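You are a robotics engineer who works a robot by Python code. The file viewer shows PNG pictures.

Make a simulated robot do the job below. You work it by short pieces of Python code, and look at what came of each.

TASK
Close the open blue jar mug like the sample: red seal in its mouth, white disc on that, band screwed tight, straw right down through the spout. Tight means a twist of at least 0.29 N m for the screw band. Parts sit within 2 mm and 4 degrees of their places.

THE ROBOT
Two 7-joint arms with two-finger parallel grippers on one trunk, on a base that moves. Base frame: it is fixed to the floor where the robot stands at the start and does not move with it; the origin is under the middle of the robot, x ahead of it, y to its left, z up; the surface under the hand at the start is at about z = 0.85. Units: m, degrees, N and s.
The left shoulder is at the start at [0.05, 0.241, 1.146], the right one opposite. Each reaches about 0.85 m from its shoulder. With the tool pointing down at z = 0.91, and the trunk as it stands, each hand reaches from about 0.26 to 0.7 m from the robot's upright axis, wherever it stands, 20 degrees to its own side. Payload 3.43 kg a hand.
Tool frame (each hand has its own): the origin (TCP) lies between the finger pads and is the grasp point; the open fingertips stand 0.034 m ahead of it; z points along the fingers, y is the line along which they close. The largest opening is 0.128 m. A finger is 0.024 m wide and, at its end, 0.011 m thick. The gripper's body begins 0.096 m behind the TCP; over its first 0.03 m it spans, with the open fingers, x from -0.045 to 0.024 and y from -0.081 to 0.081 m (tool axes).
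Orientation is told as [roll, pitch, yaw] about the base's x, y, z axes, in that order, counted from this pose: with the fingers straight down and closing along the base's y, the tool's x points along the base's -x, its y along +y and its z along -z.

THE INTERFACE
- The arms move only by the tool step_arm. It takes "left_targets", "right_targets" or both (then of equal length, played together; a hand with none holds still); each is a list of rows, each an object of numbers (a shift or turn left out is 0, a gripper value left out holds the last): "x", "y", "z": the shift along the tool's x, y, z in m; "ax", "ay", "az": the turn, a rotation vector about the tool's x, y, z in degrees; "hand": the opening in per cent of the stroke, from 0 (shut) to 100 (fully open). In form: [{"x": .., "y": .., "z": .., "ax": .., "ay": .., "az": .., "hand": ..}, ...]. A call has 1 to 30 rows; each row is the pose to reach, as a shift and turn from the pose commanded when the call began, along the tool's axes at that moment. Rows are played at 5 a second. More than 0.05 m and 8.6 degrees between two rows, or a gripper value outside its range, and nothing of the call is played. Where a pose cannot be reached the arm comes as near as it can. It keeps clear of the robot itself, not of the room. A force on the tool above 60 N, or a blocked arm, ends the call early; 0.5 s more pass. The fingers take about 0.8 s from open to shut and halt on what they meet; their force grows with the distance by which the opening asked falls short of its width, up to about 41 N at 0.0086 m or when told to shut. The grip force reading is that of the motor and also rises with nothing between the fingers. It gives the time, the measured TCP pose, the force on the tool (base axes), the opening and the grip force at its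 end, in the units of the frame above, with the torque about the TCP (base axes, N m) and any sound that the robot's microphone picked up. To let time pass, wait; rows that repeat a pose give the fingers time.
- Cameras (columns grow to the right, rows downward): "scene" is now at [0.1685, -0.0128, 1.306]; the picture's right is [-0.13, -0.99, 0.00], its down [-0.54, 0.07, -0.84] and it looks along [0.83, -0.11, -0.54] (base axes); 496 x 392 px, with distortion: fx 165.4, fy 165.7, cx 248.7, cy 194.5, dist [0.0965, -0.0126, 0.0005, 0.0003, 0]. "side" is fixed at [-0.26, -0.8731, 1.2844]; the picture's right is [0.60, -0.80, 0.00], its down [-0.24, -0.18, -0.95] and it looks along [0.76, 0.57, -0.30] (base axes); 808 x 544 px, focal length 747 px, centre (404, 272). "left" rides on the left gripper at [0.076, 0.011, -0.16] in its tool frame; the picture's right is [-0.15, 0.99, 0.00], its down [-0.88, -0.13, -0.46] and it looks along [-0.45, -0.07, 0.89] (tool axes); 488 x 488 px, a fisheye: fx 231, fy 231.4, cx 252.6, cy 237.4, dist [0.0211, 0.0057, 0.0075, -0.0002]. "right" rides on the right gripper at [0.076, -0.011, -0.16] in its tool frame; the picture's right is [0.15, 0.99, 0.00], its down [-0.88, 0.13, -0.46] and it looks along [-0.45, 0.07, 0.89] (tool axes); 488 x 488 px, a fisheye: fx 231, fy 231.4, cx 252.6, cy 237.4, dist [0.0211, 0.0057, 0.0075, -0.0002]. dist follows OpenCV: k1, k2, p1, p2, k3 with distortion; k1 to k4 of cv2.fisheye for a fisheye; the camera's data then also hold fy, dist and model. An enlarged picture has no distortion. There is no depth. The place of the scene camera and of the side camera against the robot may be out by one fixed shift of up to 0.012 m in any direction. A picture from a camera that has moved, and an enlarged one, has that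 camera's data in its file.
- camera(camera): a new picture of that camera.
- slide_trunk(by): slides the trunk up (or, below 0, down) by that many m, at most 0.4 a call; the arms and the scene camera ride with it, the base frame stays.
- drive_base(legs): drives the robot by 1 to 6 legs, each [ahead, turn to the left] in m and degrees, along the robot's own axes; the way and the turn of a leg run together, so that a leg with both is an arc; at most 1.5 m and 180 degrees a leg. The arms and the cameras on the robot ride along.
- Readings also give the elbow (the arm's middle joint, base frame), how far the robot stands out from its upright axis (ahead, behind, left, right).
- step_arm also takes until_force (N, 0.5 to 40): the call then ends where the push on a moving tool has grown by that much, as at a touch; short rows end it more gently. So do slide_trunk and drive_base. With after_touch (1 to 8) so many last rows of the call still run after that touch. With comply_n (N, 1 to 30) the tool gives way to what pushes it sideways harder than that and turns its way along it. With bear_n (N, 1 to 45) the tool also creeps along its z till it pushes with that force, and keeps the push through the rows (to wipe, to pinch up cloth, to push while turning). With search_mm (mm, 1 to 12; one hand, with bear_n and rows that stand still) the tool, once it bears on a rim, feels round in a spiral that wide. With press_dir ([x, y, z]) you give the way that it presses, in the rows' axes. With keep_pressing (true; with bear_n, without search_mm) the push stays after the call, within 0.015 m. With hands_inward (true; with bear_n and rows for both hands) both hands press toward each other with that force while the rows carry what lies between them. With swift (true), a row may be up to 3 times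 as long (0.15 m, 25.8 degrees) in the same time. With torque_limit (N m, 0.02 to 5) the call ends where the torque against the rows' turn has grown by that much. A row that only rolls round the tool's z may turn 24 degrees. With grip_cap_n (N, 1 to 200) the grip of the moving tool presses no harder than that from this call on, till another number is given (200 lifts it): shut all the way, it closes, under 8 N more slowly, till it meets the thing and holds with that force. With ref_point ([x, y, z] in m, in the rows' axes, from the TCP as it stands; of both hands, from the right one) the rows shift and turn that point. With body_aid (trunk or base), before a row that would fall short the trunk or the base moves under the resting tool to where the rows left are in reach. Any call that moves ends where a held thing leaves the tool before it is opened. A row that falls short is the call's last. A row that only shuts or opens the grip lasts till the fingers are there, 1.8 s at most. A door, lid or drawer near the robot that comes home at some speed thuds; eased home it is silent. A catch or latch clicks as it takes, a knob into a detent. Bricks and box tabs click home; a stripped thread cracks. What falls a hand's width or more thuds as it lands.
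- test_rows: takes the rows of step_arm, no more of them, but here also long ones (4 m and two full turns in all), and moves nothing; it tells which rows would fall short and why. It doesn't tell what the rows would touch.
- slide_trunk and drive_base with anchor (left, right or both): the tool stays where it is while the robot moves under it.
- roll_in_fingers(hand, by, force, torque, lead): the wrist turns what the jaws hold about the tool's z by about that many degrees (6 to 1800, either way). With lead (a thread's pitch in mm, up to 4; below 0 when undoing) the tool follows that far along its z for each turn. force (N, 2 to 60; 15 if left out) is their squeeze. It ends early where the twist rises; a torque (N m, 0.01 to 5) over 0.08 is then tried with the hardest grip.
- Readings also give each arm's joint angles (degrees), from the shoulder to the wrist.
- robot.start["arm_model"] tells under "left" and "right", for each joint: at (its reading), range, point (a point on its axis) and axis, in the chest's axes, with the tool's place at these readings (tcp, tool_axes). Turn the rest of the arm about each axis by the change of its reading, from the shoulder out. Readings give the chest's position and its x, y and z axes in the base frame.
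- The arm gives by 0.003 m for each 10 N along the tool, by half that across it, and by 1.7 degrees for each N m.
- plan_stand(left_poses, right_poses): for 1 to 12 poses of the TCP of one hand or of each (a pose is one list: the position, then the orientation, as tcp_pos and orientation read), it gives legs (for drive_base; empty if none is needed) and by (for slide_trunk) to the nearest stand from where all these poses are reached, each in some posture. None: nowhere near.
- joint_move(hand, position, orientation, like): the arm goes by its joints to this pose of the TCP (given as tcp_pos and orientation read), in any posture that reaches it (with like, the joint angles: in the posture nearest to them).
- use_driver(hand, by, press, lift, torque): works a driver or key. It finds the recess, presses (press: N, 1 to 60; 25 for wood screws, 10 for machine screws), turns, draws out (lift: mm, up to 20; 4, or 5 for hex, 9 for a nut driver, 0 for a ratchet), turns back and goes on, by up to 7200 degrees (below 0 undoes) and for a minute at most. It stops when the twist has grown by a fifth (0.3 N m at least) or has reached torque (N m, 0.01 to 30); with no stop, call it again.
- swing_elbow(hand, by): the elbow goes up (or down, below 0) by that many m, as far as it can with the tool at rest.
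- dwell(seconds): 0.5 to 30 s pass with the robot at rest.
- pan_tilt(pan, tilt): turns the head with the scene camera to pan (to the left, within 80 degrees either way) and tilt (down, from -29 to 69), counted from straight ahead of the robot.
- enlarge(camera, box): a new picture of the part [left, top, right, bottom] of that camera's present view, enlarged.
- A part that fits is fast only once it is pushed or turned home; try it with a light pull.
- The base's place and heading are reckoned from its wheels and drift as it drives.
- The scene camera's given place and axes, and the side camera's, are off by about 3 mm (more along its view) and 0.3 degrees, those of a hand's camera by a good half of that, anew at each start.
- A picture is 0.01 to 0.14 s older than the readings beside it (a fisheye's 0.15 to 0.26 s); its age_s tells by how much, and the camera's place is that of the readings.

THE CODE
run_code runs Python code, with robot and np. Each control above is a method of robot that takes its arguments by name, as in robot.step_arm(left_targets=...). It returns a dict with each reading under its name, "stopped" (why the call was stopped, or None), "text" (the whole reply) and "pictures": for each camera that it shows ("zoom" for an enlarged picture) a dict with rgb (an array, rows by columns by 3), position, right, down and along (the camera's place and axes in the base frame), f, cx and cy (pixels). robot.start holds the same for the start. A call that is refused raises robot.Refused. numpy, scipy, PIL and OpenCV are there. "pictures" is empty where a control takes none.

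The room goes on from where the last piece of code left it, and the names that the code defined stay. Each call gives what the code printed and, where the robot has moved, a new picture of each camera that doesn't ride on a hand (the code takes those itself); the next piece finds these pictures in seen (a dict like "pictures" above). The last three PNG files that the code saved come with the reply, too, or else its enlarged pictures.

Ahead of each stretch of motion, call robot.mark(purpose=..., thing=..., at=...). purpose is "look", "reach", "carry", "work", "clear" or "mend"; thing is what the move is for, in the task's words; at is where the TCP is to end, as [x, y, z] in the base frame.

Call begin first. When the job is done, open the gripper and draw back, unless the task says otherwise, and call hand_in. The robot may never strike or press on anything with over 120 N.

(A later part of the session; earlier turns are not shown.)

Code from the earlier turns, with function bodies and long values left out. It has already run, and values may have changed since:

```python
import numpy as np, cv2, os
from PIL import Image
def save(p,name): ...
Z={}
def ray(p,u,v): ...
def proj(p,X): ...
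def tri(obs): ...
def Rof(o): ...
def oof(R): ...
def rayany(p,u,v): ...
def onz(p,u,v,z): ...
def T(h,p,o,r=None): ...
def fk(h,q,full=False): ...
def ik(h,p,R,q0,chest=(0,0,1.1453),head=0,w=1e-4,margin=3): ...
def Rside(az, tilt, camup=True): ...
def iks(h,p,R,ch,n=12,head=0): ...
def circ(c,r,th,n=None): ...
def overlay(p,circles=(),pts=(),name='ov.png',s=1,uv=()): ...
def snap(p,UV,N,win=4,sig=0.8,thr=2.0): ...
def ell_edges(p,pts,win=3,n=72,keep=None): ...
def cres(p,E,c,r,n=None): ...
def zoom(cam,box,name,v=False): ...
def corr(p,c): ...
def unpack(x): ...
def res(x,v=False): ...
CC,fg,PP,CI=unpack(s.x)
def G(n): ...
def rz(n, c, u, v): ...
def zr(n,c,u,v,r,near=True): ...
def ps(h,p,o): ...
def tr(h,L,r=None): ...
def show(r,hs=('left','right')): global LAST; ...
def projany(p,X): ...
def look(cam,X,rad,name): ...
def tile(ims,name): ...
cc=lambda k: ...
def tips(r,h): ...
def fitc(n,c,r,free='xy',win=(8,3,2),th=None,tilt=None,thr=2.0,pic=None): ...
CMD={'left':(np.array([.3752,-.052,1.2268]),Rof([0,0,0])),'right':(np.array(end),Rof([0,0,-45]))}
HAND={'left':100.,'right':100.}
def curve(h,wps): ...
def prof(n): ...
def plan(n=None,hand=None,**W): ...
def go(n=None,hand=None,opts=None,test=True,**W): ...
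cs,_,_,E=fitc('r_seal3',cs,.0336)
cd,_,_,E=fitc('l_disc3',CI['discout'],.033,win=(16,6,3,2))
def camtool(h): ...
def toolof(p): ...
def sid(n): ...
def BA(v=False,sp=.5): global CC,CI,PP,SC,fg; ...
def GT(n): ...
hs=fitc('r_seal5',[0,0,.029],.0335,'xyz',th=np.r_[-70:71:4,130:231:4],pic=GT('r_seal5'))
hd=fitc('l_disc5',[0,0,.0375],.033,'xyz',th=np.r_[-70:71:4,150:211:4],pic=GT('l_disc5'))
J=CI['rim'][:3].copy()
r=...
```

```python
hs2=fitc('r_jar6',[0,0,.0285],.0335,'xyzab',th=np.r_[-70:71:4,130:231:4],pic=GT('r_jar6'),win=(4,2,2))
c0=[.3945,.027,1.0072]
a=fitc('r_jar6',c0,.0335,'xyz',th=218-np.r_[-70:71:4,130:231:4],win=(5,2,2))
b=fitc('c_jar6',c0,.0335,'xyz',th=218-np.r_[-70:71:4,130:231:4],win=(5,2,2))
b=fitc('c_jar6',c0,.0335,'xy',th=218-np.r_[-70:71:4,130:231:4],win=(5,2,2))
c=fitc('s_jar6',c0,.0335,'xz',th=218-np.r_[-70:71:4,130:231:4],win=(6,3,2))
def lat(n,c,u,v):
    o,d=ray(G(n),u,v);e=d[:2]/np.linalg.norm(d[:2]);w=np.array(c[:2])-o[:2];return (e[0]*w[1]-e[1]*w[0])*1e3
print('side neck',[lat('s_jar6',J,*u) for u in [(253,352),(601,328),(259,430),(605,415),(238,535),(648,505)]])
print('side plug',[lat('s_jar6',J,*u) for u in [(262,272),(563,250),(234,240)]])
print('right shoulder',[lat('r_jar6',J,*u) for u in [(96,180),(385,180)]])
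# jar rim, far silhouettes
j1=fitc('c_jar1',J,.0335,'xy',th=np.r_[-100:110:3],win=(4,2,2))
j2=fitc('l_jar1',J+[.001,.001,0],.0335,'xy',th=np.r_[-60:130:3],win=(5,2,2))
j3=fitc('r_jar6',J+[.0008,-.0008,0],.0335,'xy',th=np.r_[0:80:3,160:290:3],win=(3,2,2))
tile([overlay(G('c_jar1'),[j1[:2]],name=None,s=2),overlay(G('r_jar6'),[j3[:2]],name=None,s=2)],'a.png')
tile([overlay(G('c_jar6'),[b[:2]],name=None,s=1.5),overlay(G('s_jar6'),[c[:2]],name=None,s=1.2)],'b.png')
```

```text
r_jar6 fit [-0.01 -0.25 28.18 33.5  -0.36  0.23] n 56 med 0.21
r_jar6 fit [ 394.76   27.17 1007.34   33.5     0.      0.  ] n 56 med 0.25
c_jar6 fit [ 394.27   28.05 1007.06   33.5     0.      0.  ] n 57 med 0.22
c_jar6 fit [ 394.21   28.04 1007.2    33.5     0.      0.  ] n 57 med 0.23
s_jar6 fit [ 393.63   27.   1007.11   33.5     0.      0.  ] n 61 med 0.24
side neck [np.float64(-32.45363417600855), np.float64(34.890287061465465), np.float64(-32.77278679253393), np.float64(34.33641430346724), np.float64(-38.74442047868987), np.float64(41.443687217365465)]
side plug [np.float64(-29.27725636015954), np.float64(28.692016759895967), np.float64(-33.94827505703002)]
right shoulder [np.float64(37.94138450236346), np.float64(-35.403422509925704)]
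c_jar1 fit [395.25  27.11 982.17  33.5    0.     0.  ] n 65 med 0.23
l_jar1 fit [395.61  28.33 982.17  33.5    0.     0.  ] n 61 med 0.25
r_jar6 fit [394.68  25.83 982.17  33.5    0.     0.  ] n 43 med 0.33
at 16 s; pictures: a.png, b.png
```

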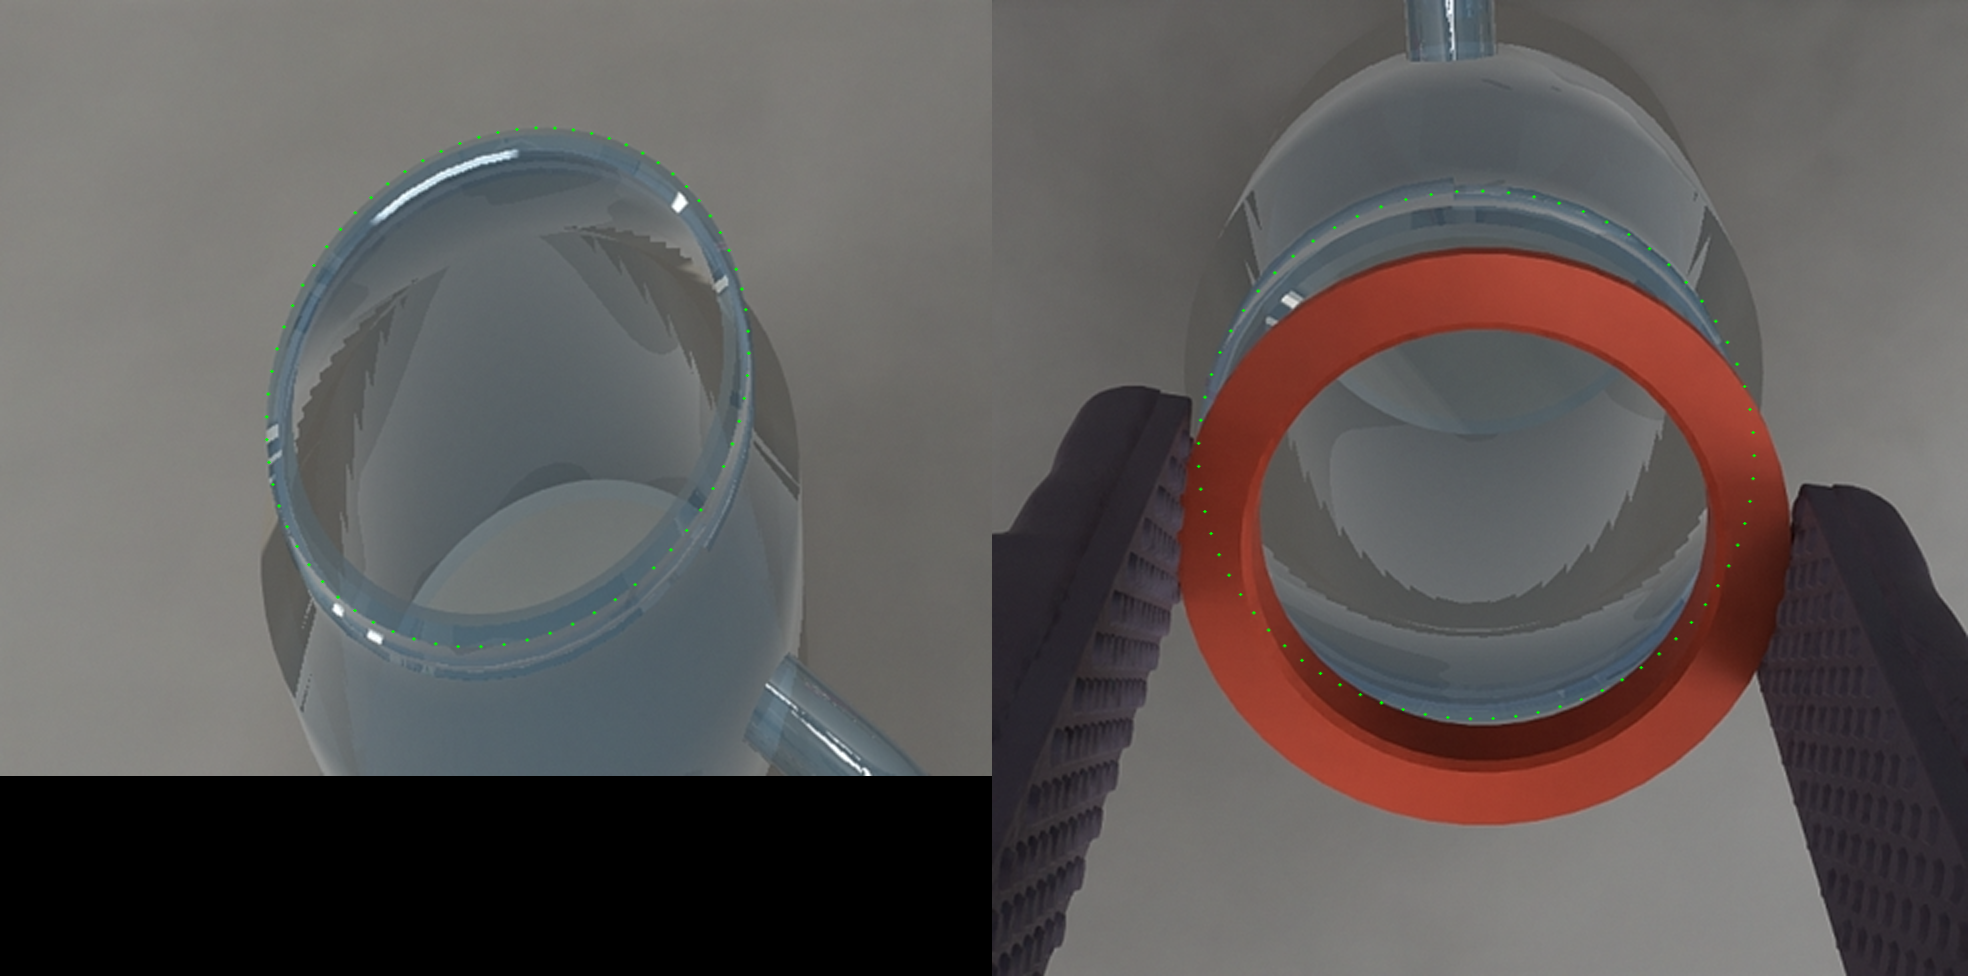

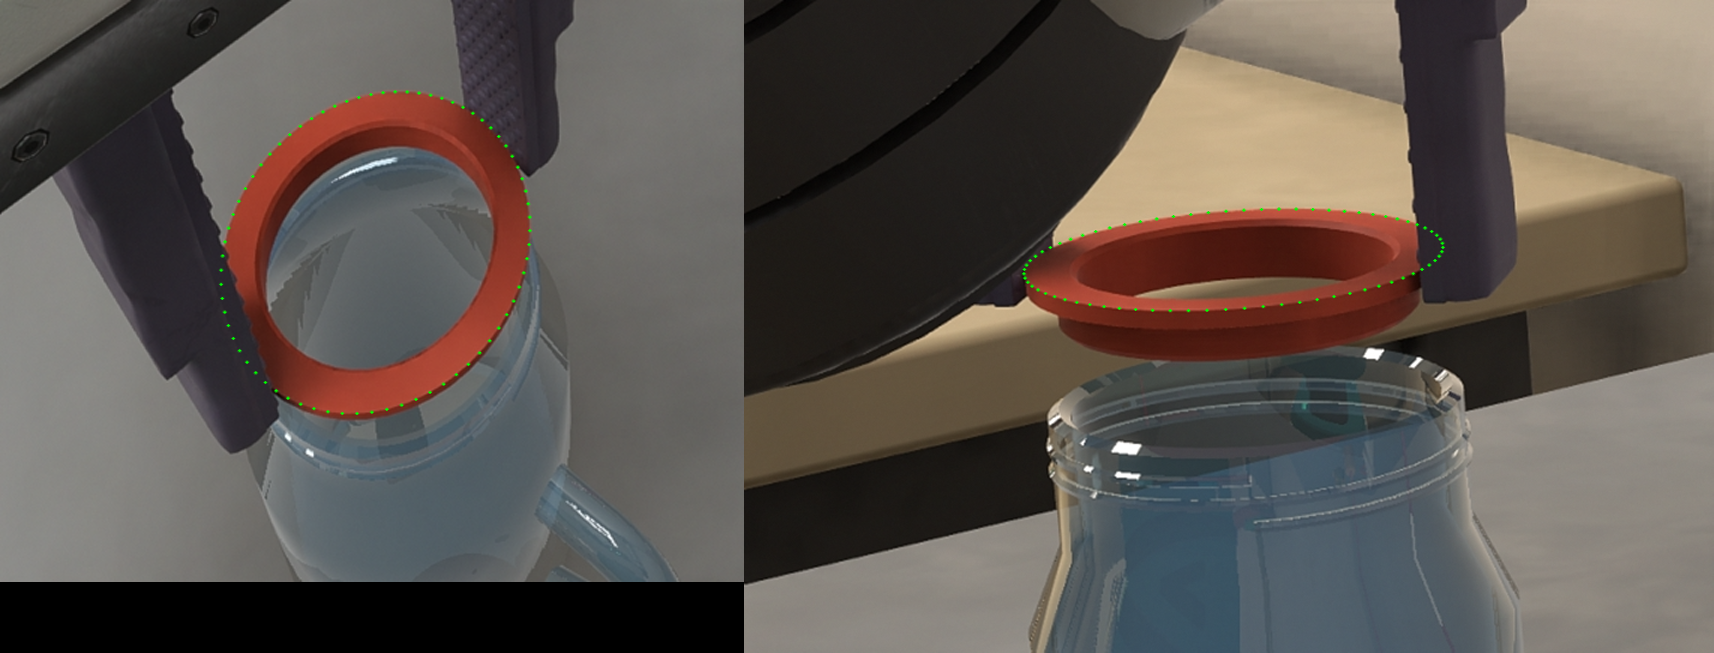

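```python
p=CMD['right'][0]+[.0008,-.0010,0]
r=go(n=6,right=[([p[0],p[1],1.027],None),([p[0],p[1],1.0155],None)],opts=dict(until_force=3))
look('right',J,.05,'r_jar7');look('scene',J,.05,'c_jar7');look('side',J,.045,'s_jar7');
```

```text
rows 6
t 18.1 stopped: stopped in row 6 (right hand): the force on the tool changed by as much as was asked; the commanded pose now lies on the row's line, as far along as the tool got base [0.0765, 0.0032, 0.2] chest [0.0751, -0.0004, 1.1464]
right [0.395, 0.0267, 1.016] [-0.2, -0.2, 37.9] F [-0.2, 0.0, 0.1] T [0.04, 0.01, 0.01] w 0.0654 11.8 q [117.1, 9.4, -95.2, 107.2, -64.6, 82.1, -123.1]
   right joints allow a turn about the tool's z of : [280.0, -50.0]
   stopped in row 6 (right hand) : the force on the tool changed by as much as was asked; the commanded pose now lies on the row's line, as far along as the tool got
at 18 s; pictures: scene, side, r_jar7.png, c_jar7.png, s_jar7.png
```

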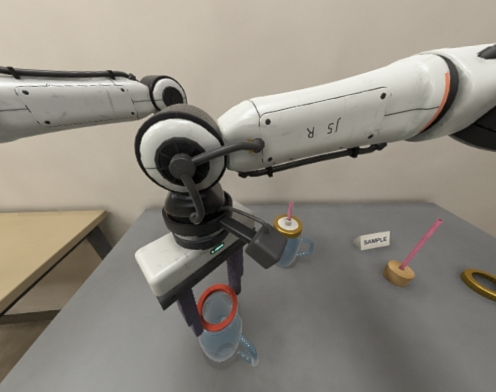

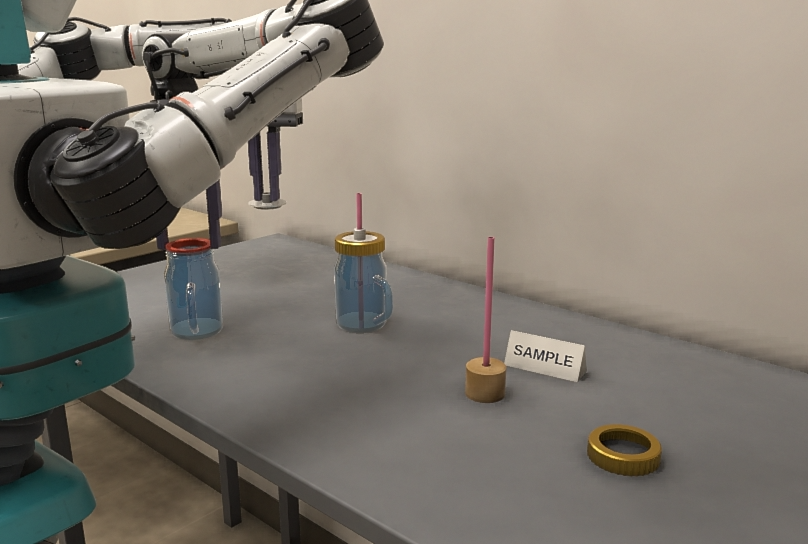

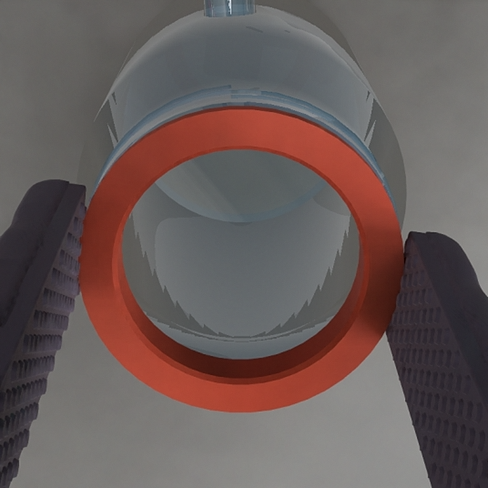

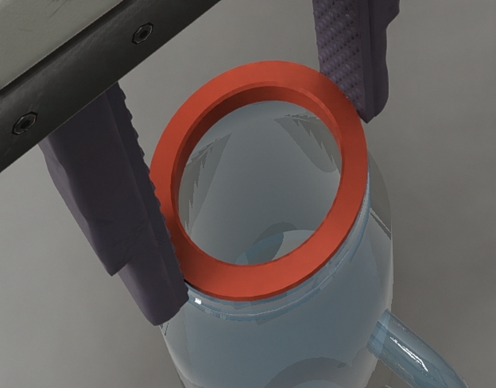

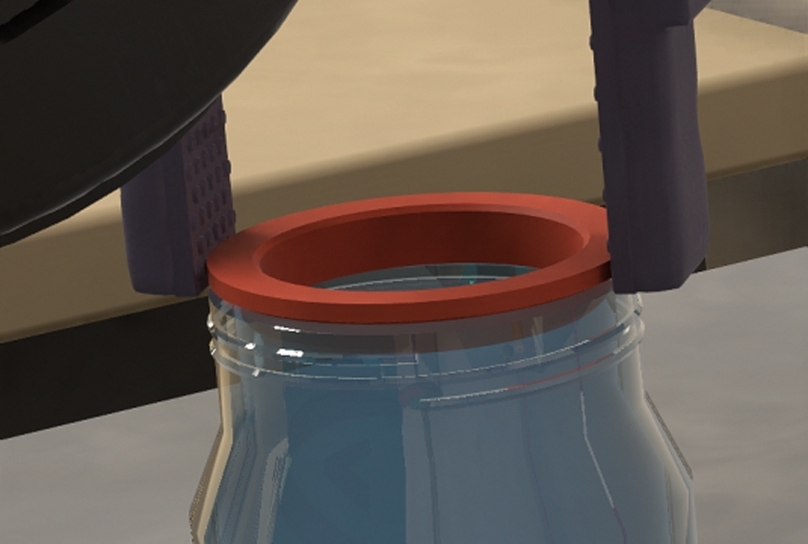

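```python
thS=218-np.r_[-70:71:4,130:231:4]
fitc('s_jar7',[.395,.0262,.9875],.0335,'xzab',th=thS,win=(6,3,2))
robot.mark(purpose='clear',thing='red seal',at=[0.395,0.026,1.016])
r=robot.step_arm(right_targets=[{'hand':64}]);show(r,['right']);HAND['right']=64
look('right',J,.05,'r_jar8');look('scene',J,.05,'c_jar8');look('side',J,.045,'s_jar8')
fitc('s_jar8',[.395,.0262,.9855],.0335,'xzab',th=thS,win=(6,3,2));fitc('r_jar8',[.395,.0262,.9855],.0335,'xyzab',win=(6,3,2));fitc('c_jar8',[.395,.0262,.9855],.0335,'xyzab',th=thS,win=(6,3,2));
```

```text
s_jar7 fit [395.03  26.2  987.36  33.5    0.04  -0.17] n 61 med 0.23
t 18.9 stopped: None base [0.0765, 0.0032, 0.2] chest [0.0751, -0.0004, 1.1464]
right [0.3951, 0.0256, 1.016] [-0.2, -0.2, 37.9] F [0.0, -0.3, 0.2] T [-0.02, -0.03, -0.02] w 0.0822 0.0 q [117.1, 9.3, -95.2, 107.4, -64.6, 82.1, -122.9]
   left_mean force : [-0.08, -0.09, -0.15]
   right_mean force : [-0.17, -0.25, -0.13]
   right joints allow a turn about the tool's z of : [280.0, -50.0]
s_jar8 fit [394.03  26.2  985.21  33.5   -0.04   0.  ] n 62 med 0.23
r_jar8 fit [393.91  26.2  985.41  33.5    1.41  -0.92] n 90 med 0.24
c_jar8 fit [393.93  27.13 985.17  33.5    0.48  -1.82] n 62 med 0.15
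at 19 s; pictures: scene, side, r_jar8.png, c_jar8.png, s_jar8.png
```

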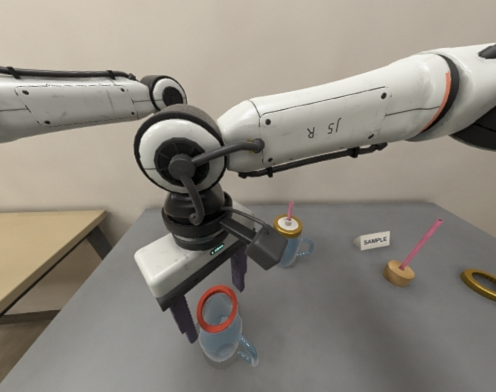

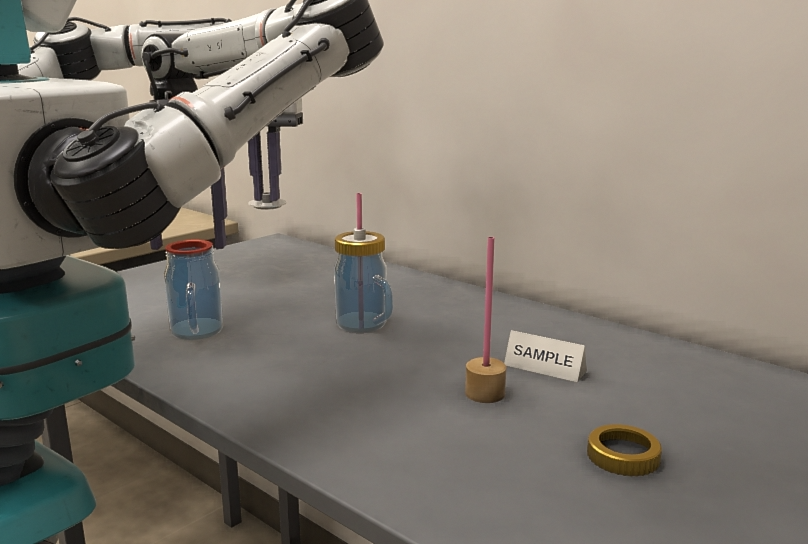

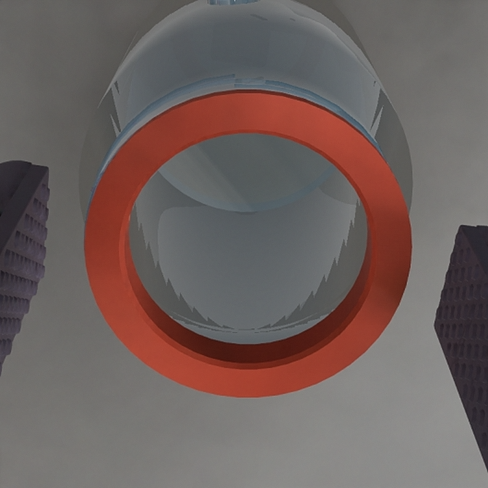

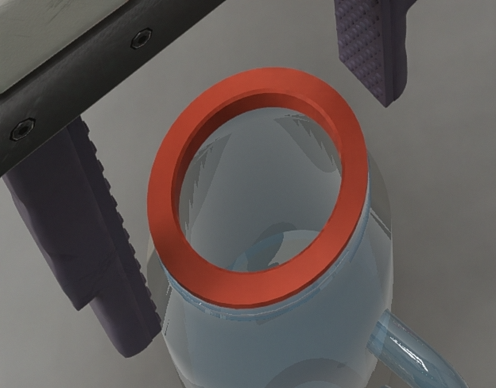

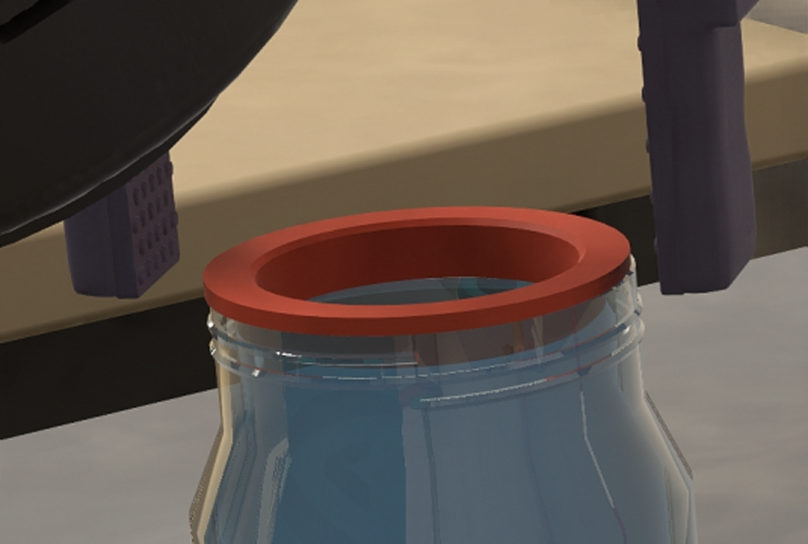

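```python
J=np.array([.3950,.0263,.9822]);cb=CI['bandin'][:3].copy()
Rl=Rof([0,0,45]);pl=J-Rl@np.array([-.0008,.0001,0])
W=dict(right=[([.398,.012,1.052],[0,0,36]),([.43,-.22,1.118],[0,0,8]),([.452,-.45,1.122],[0,0,-22]),([.452,-.598,1.04],[0,0,-38]),([cb[0],cb[1],.925],[0,0,-42])],
       left=[([.50,.062,1.068],[0,0,38]),([pl[0]+.012,pl[1]+.004,1.06],[0,0,44]),([pl[0],pl[1],1.046],[0,0,45])])
f,L=curve('right',W['right'])
def cone(p):
    w=p+[0,0,.236]-np.array([.125,-.242,1.146]);d=np.linalg.norm(w);return np.degrees(np.arccos(-w[1]/d)-np.arccos((.311**2+d*d-.3006**2)/(2*.311*d)))
print([round(cone(f(s)[0])) for s in np.linspace(0,1,15)])
robot.mark(purpose='carry',thing='white disc',at=[float(pl[0]),float(pl[1]),1.025])
r=go(hand={'right':76},**W);print(r['right_elbow'],r['left_elbow'])
look('left',J+[0,0,.012],.055,'l_jar9');look('scene',J+[0,0,.012],.055,'c_jar9');look('side',J+[0,0,.015],.05,'s_jar9');look('right',cb,.06,'r_band9')
tile([Z[n]['rgb'] for n in('l_jar9','c_jar9')],'a.png');tile([Z[n]['rgb'] for n in('s_jar9','r_band9')],'b.png')
```

```text
[84, 79, 69, 60, 50, 41, 33, 27, 22, 19, 15, 13, 10, 7, 5]
rows 20
t 23.4 stopped: None base [0.0765, 0.0032, 0.2] chest [0.0758, -0.0004, 1.1474]
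right [0.4425, -0.6288, 0.9245] [-0.1, 0.4, -42.0] F [0.5, 0.3, 0.4] T [0.01, -0.03, 0.03] w 0.0971 0.0 q [127.5, 88.0, -126.6, 77.0, -88.9, 91.5, -149.4]
left [0.3935, 0.026, 1.0453] [-0.2, 0.2, 44.6] F [-1.0, -0.2, -0.7] T [0.0, -0.02, -0.02] w 0.0168 11.7 q [122.6, 19.7, -96.0, 113.4, 120.3, -83.1, 134.9]
   left joints allow a turn about the tool's z of : [320.0, -70.0]
   right joints allow a turn about the tool's z of : [320.0, -20.0]
[0.1529, -0.5508, 1.1529] [0.3777, 0.326, 1.3048]
at 23 s; pictures: scene, side, r_band9.png, a.png, b.png
```

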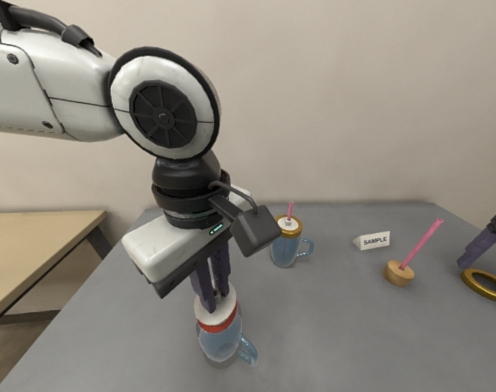

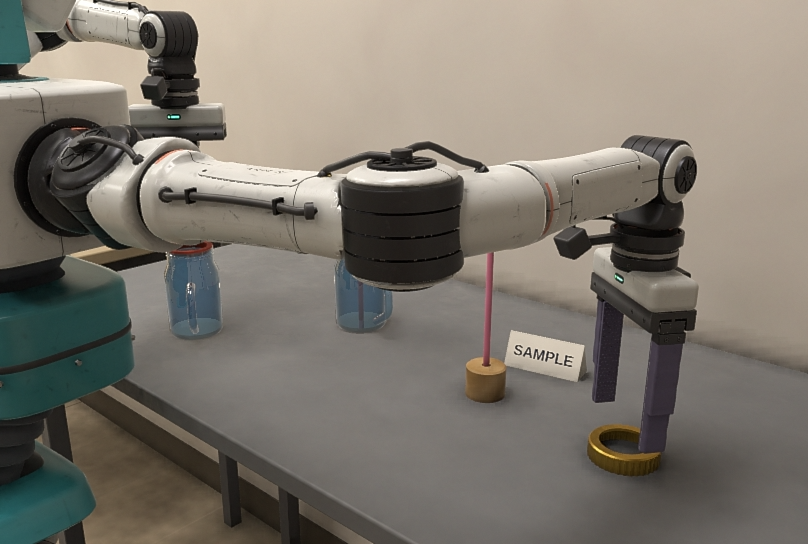

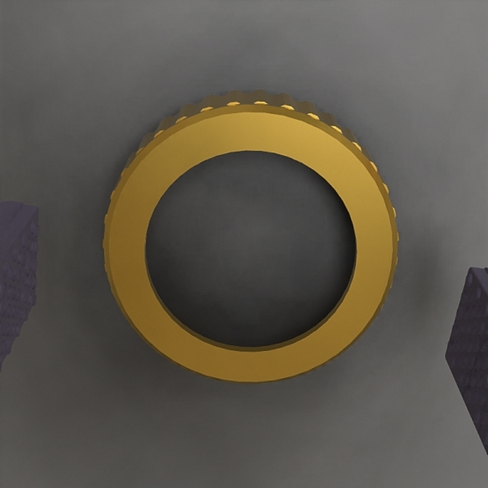

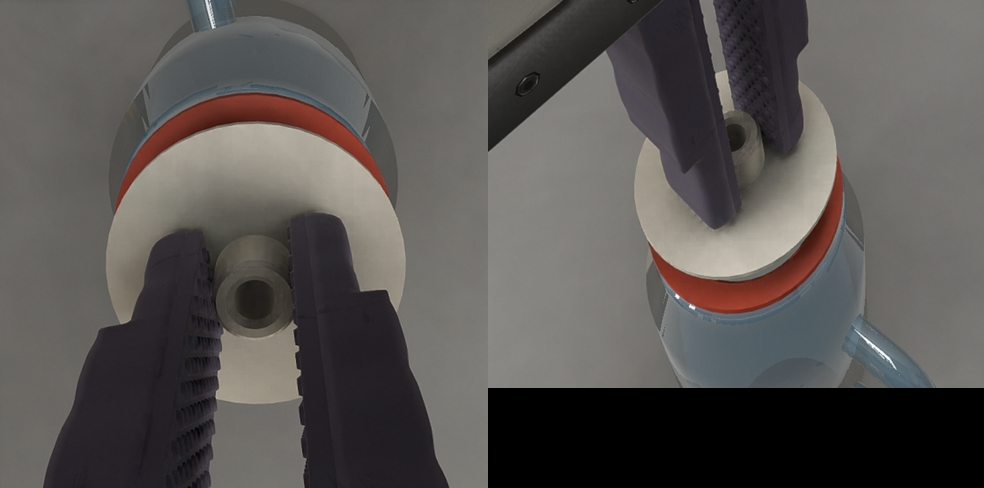

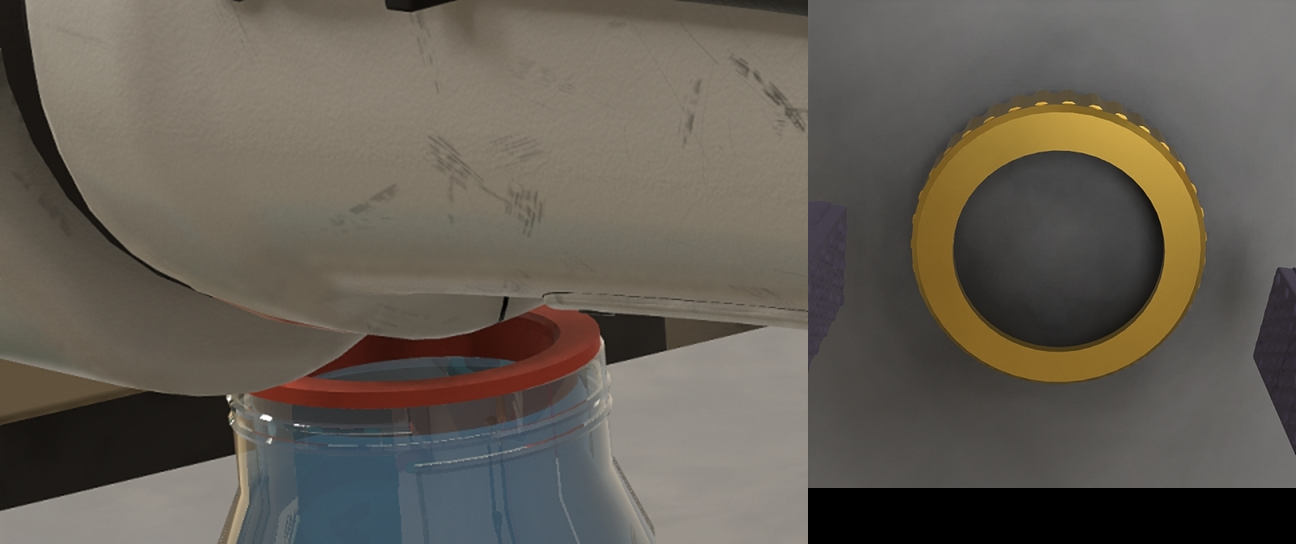

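```python
thD=np.r_[-80:81:4,165:196:4]
fitc('l_jar9',[-.0008,0,.0374],.033,'xyzab',th=thD,pic=GT('l_jar9'),win=(4,2,2))
print(toolof(Z['l_jar9'])[0],toolof(Z['r_band9'])[0])
d1=fitc('l_jar9',[.3945,.0265,1.008],.033,'xyz',th=225-thD,win=(6,3,2))
s1=fitc('l_jar9',[.394,.0264,.9852],.0335,'xy',th=225-np.r_[-62:63:3],win=(5,2,1.5))
d2=fitc('c_jar9',[.3945,.027,1.008],.033,'xyz',th=np.r_[100:330:4],win=(6,3,2))
s2=fitc('c_jar9',[.394,.0271,.9852],.0335,'xy',th=np.r_[125:290:4],win=(2.5,2,1.5))
b1=fitc('r_band9',cb,.0269,'xy',win=(10,4,2));b1=fitc('r_band9',b1[0],.0269,'xy',th=138-np.r_[-100:101:4],win=(3,2))
b2=fitc('r_band9',[0,0,.055],.0269,'xyz',win=(10,4,2),th=np.r_[-100:101:4],pic=GT('r_band9'));b2=fitc('r_band9',b2[0],.0269,'xyz',win=(2,2),pic=GT('r_band9'))
print('left shoulder',[lat('l_jar9',J,*u) for u in [(109,160),(398,160)]])
tile([overlay(G('l_jar9'),[d1[:2],s1[:2]],name=None,s=2),overlay(G('c_jar9'),[d2[:2],s2[:2]],name=None,s=2)],'a.png');overlay(GT('r_band9'),[b2[:2]],name='b.png',s=2);
```

```text
l_jar9 fit [-0.7   0.11 37.14 33.   -1.11  0.08] n 46 med 0.24
[0.3933 0.0272 1.044 ] [ 0.4434 -0.6285  0.9244]
l_jar9 fit [ 393.9   27.7 1006.5   33.     0.     0. ] n 46 med 0.28
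l_jar9 fit [393.18  26.47 985.2   33.5    0.     0.  ] n 35 med 0.23
c_jar9 fit [ 394.55   28.19 1007.25   33.      0.      0.  ] n 49 med 0.3
c_jar9 fit [393.51  27.1  985.2   33.5    0.     0.  ] n 38 med 0.25
r_band9 fit [ 443.52 -628.54  869.6    26.9     0.      0.  ] n 90 med 0.24
r_band9 fit [ 443.52 -628.54  869.6    26.9     0.      0.  ] n 51 med 0.23
r_band9 fit [-0.44  0.13 54.85 26.9   0.    0.  ] n 51 med 0.02
r_band9 fit [-0.34  0.11 54.3  26.9   0.    0.  ] n 90 med 0.21
left shoulder [np.float64(37.54445634763395), np.float64(-39.77012730937302)]
at 23 s; pictures: a.png, b.png
```

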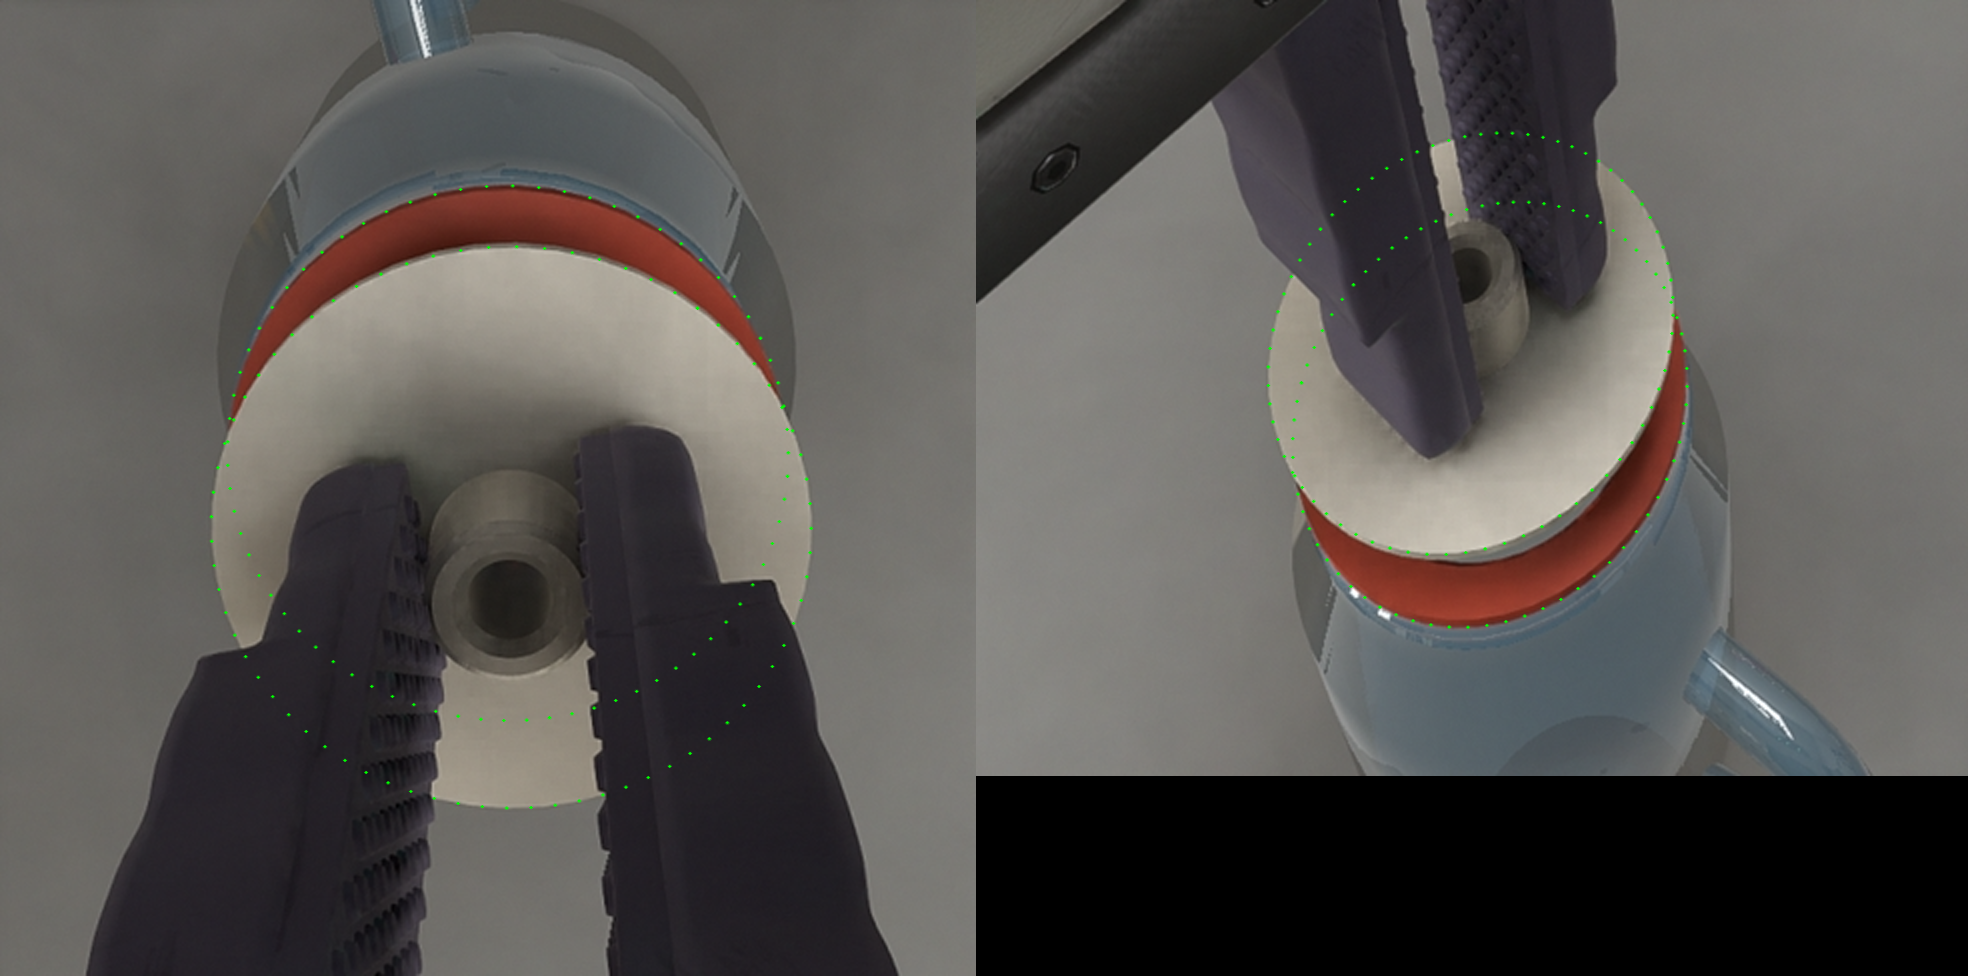

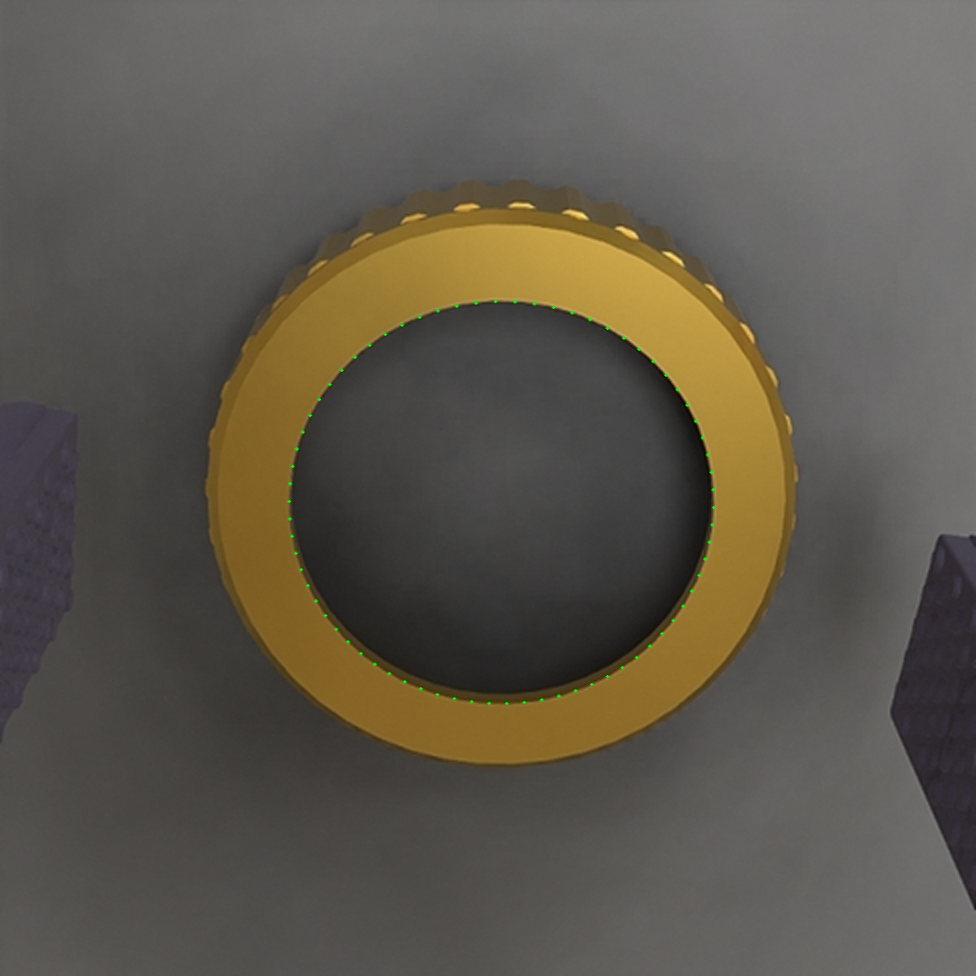

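```python
p=CMD['left'][0]+[-.00015,-.00125,0];pr=CMD['right'][0]+[0.0001,-.0001,-.0372]
r=go(n=7,left=[(p+[0,0,-.008],[0.2,-0.2,45]),(p+[0,0,-.0206],[0.2,-0.2,45])],right=[(pr,[0.1,-0.35,-42])],hand={'right':68},opts=dict(until_force=5))
look('left',J+[0,0,.005],.05,'l_jar10');look('scene',J+[0,0,.005],.045,'c_jar10');look('side',J+[0,0,.005],.045,'s_jar10');look('right',cb,.055,'r_band10')
d1=fitc('l_jar10',[.394,.0265,.9873],.033,'xyz',th=225-thD,win=(6,3,2));d2=fitc('c_jar10',[.3944,.027,.9873],.033,'xyz',th=np.r_[100:330:4],win=(3,2,2))
b2=fitc('r_band10',[0,0,.0174],.0269,'xyz',win=(8,3,2),pic=GT('r_band10'))
tile([Z[n]['rgb'] for n in('l_jar10','c_jar10')],'a.png');tile([Z[n]['rgb'] for n in('s_jar10','r_band10')],'b.png')
```

```text
rows 7
t 25.7 stopped: stopped in row 7 (left hand): the force on the tool changed by as much as was asked; the commanded pose now lies on the row's line, as far along as the tool got base [0.0765, 0.0032, 0.2] chest [0.0758, -0.0004, 1.1473]
left [0.395, 0.0237, 1.0271] [0.2, -0.2, 44.6] F [0.3, 0.5, -0.3] T [-0.06, 0.02, 0.05] w 0.0167 10.5 q [121.0, 18.8, -97.5, 114.2, 118.2, -81.6, 135.9]
right [0.4439, -0.6292, 0.8896] [0.0, 0.2, -42.0] F [0.0, -0.5, 0.8] T [-0.01, 0.02, 0.02] w 0.0884 0.0 q [122.8, 87.8, -128.4, 76.8, -87.5, 85.1, -149.6]
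   left joints allow a turn about the tool's z of : [310.0, -70.0]
   right joints allow a turn about the tool's z of : [320.0, -20.0]
   stopped in row 7 (left hand) : the force on the tool changed by as much as was asked; the commanded pose now lies on the row's line, as far along as the tool got
l_jar10 fit [394.45  26.61 985.25  33.     0.     0.  ] n 36 med 0.02
c_jar10 fit [394.82  26.92 989.58  33.     0.     0.  ] n 52 med 0.26
r_band10 fit [ 0.81 -0.06 19.4  26.9   0.    0.  ] n 90 med 0.23
at 26 s; pictures: scene, side, r_band10.png, a.png, b.png
```

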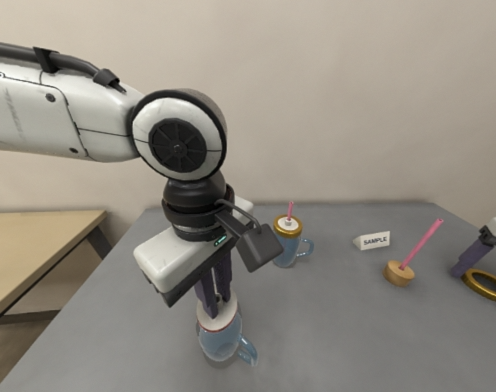

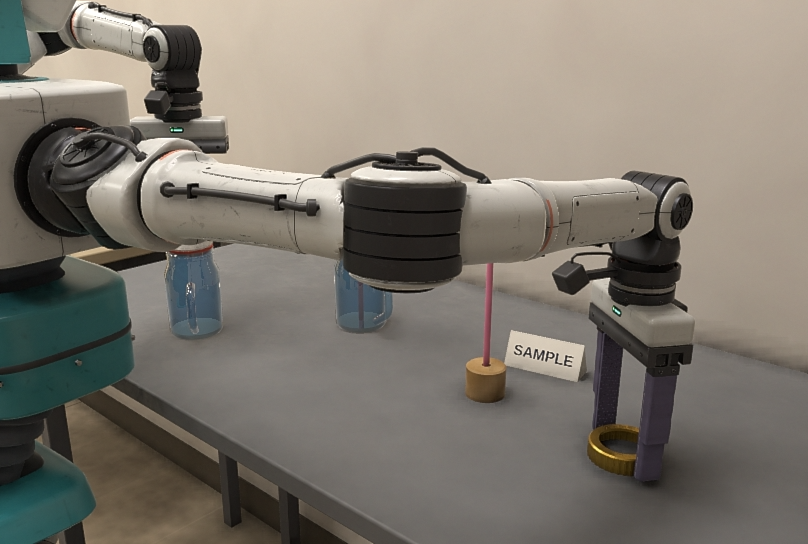

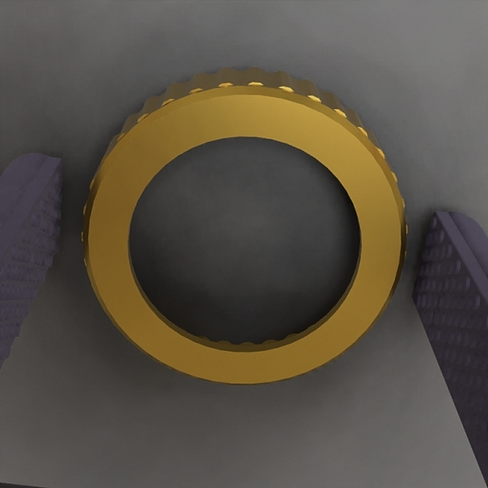

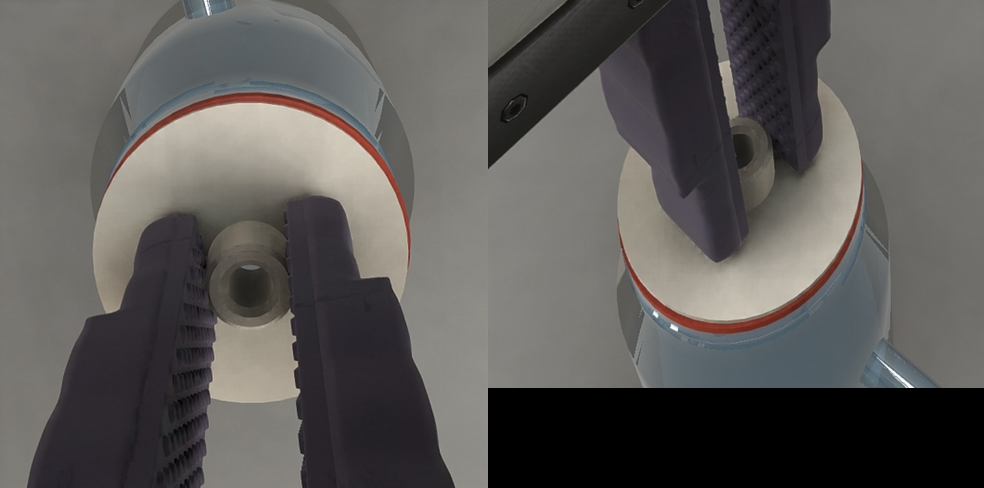

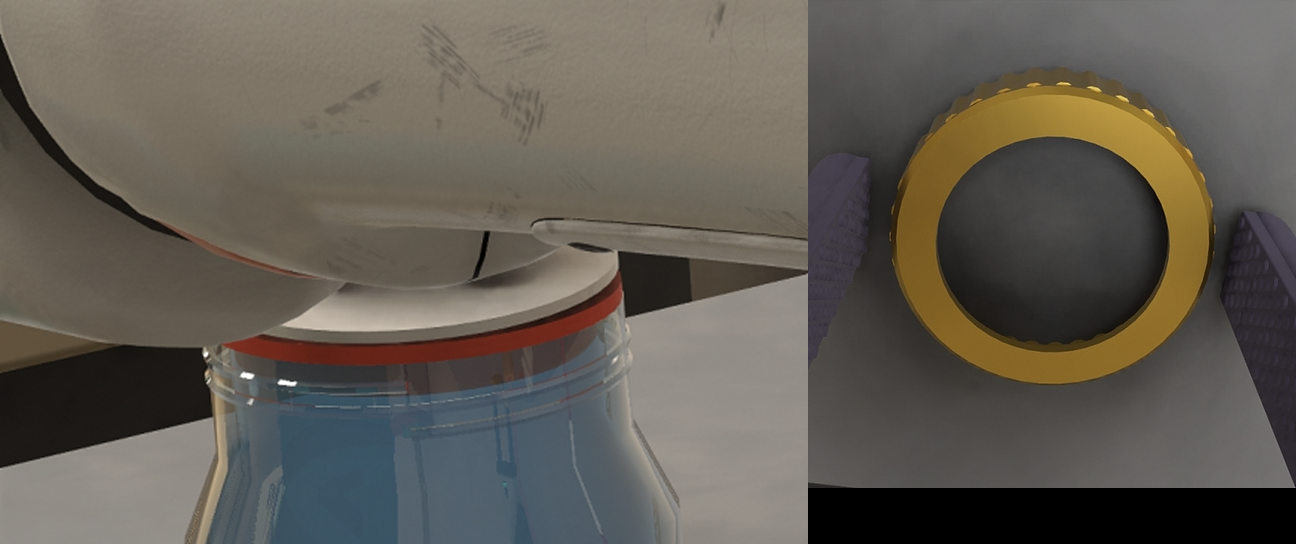

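```python
h=fitc('l_jar10',[-.0008,0,.0372],.033,'xyzab',th=thD,pic=GT('l_jar10'),win=(1.5,1.5,1.5))
print(toolof(Z['l_jar10'])[0],oof(toolof(Z['l_jar10'])[1]))
tp,tR=toolof(Z['l_jar10']);print('disc',tp+tR@h[0])
s1=fitc('l_jar10',[.394,.026,.9852],.0335,'xy',th=225-np.r_[-62:73:3],win=(2.5,1.5,1.5))
s2=fitc('c_jar10',[.394,.0271,.9852],.0335,'xy',th=np.r_[125:290:4],win=(2.5,2,1.5))
ths=np.r_[200:320:3]
s3=fitc('s_jar10',[.394,.0262,.9822],.0335,'xz',th=ths,win=(4,2,1.5));s4=fitc('s_jar9',[.394,.0262,.9822],.0335,'xz',th=ths,win=(4,2,1.5))
d3=fitc('s_jar10',[.395,.0262,.9875],.033,'xz',th=ths,win=(4,2,1.5))
print('side neck',[lat('s_jar10',J,*u) for u in [(211,430),(630,400),(189,535),(681,505)]])
tile([overlay(G('l_jar10'),[(tp+tR@h[0],.033),s1[:2]],name=None,s=2),overlay(G('c_jar10'),[d2[:2],s2[:2]],name=None,s=2)],'a.png');overlay(G('s_jar10'),[s3[:2],d3[:2]],name='b.png',s=2)
save(Z['s_disc4'],'c.png')
im=Z['s_disc4']['rgb'][380:520,180:660].astype(float);Image.fromarray(np.clip(255*(im/255)**.5*1.3,0,255).astype(np.uint8)).resize((1440,420)).save('c.png')
```

```text
l_jar10 fit [-0.09  0.44 31.28 33.   -4.65 -5.18] n 34 med 0.1
[0.3947 0.026  1.0266] [ 0.171  -0.2783 44.6208]
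disc [0.3945 0.0266 0.9954]
l_jar10 fit [393.63  26.34 985.2   33.5    0.     0.  ] n 23 med 0.51
c_jar10 fit [394.32  27.11 985.2   33.5    0.     0.  ] n 36 med 0.31
s_jar10 fit [394.6   26.2  982.25  33.5    0.     0.  ] n 40 med 0.21
s_jar9 fit [393.45  26.2  982.3   33.5    0.     0.  ] n 36 med 0.23
s_jar10 fit [395.28  26.2  987.66  33.     0.     0.  ] n 21 med 0.24
side neck [np.float64(-33.89994003073205), np.float64(33.25977162528848), np.float64(-38.976818435263795), np.float64(40.22796256217265)]
at 26 s; pictures: a.png, b.png, c.png
```

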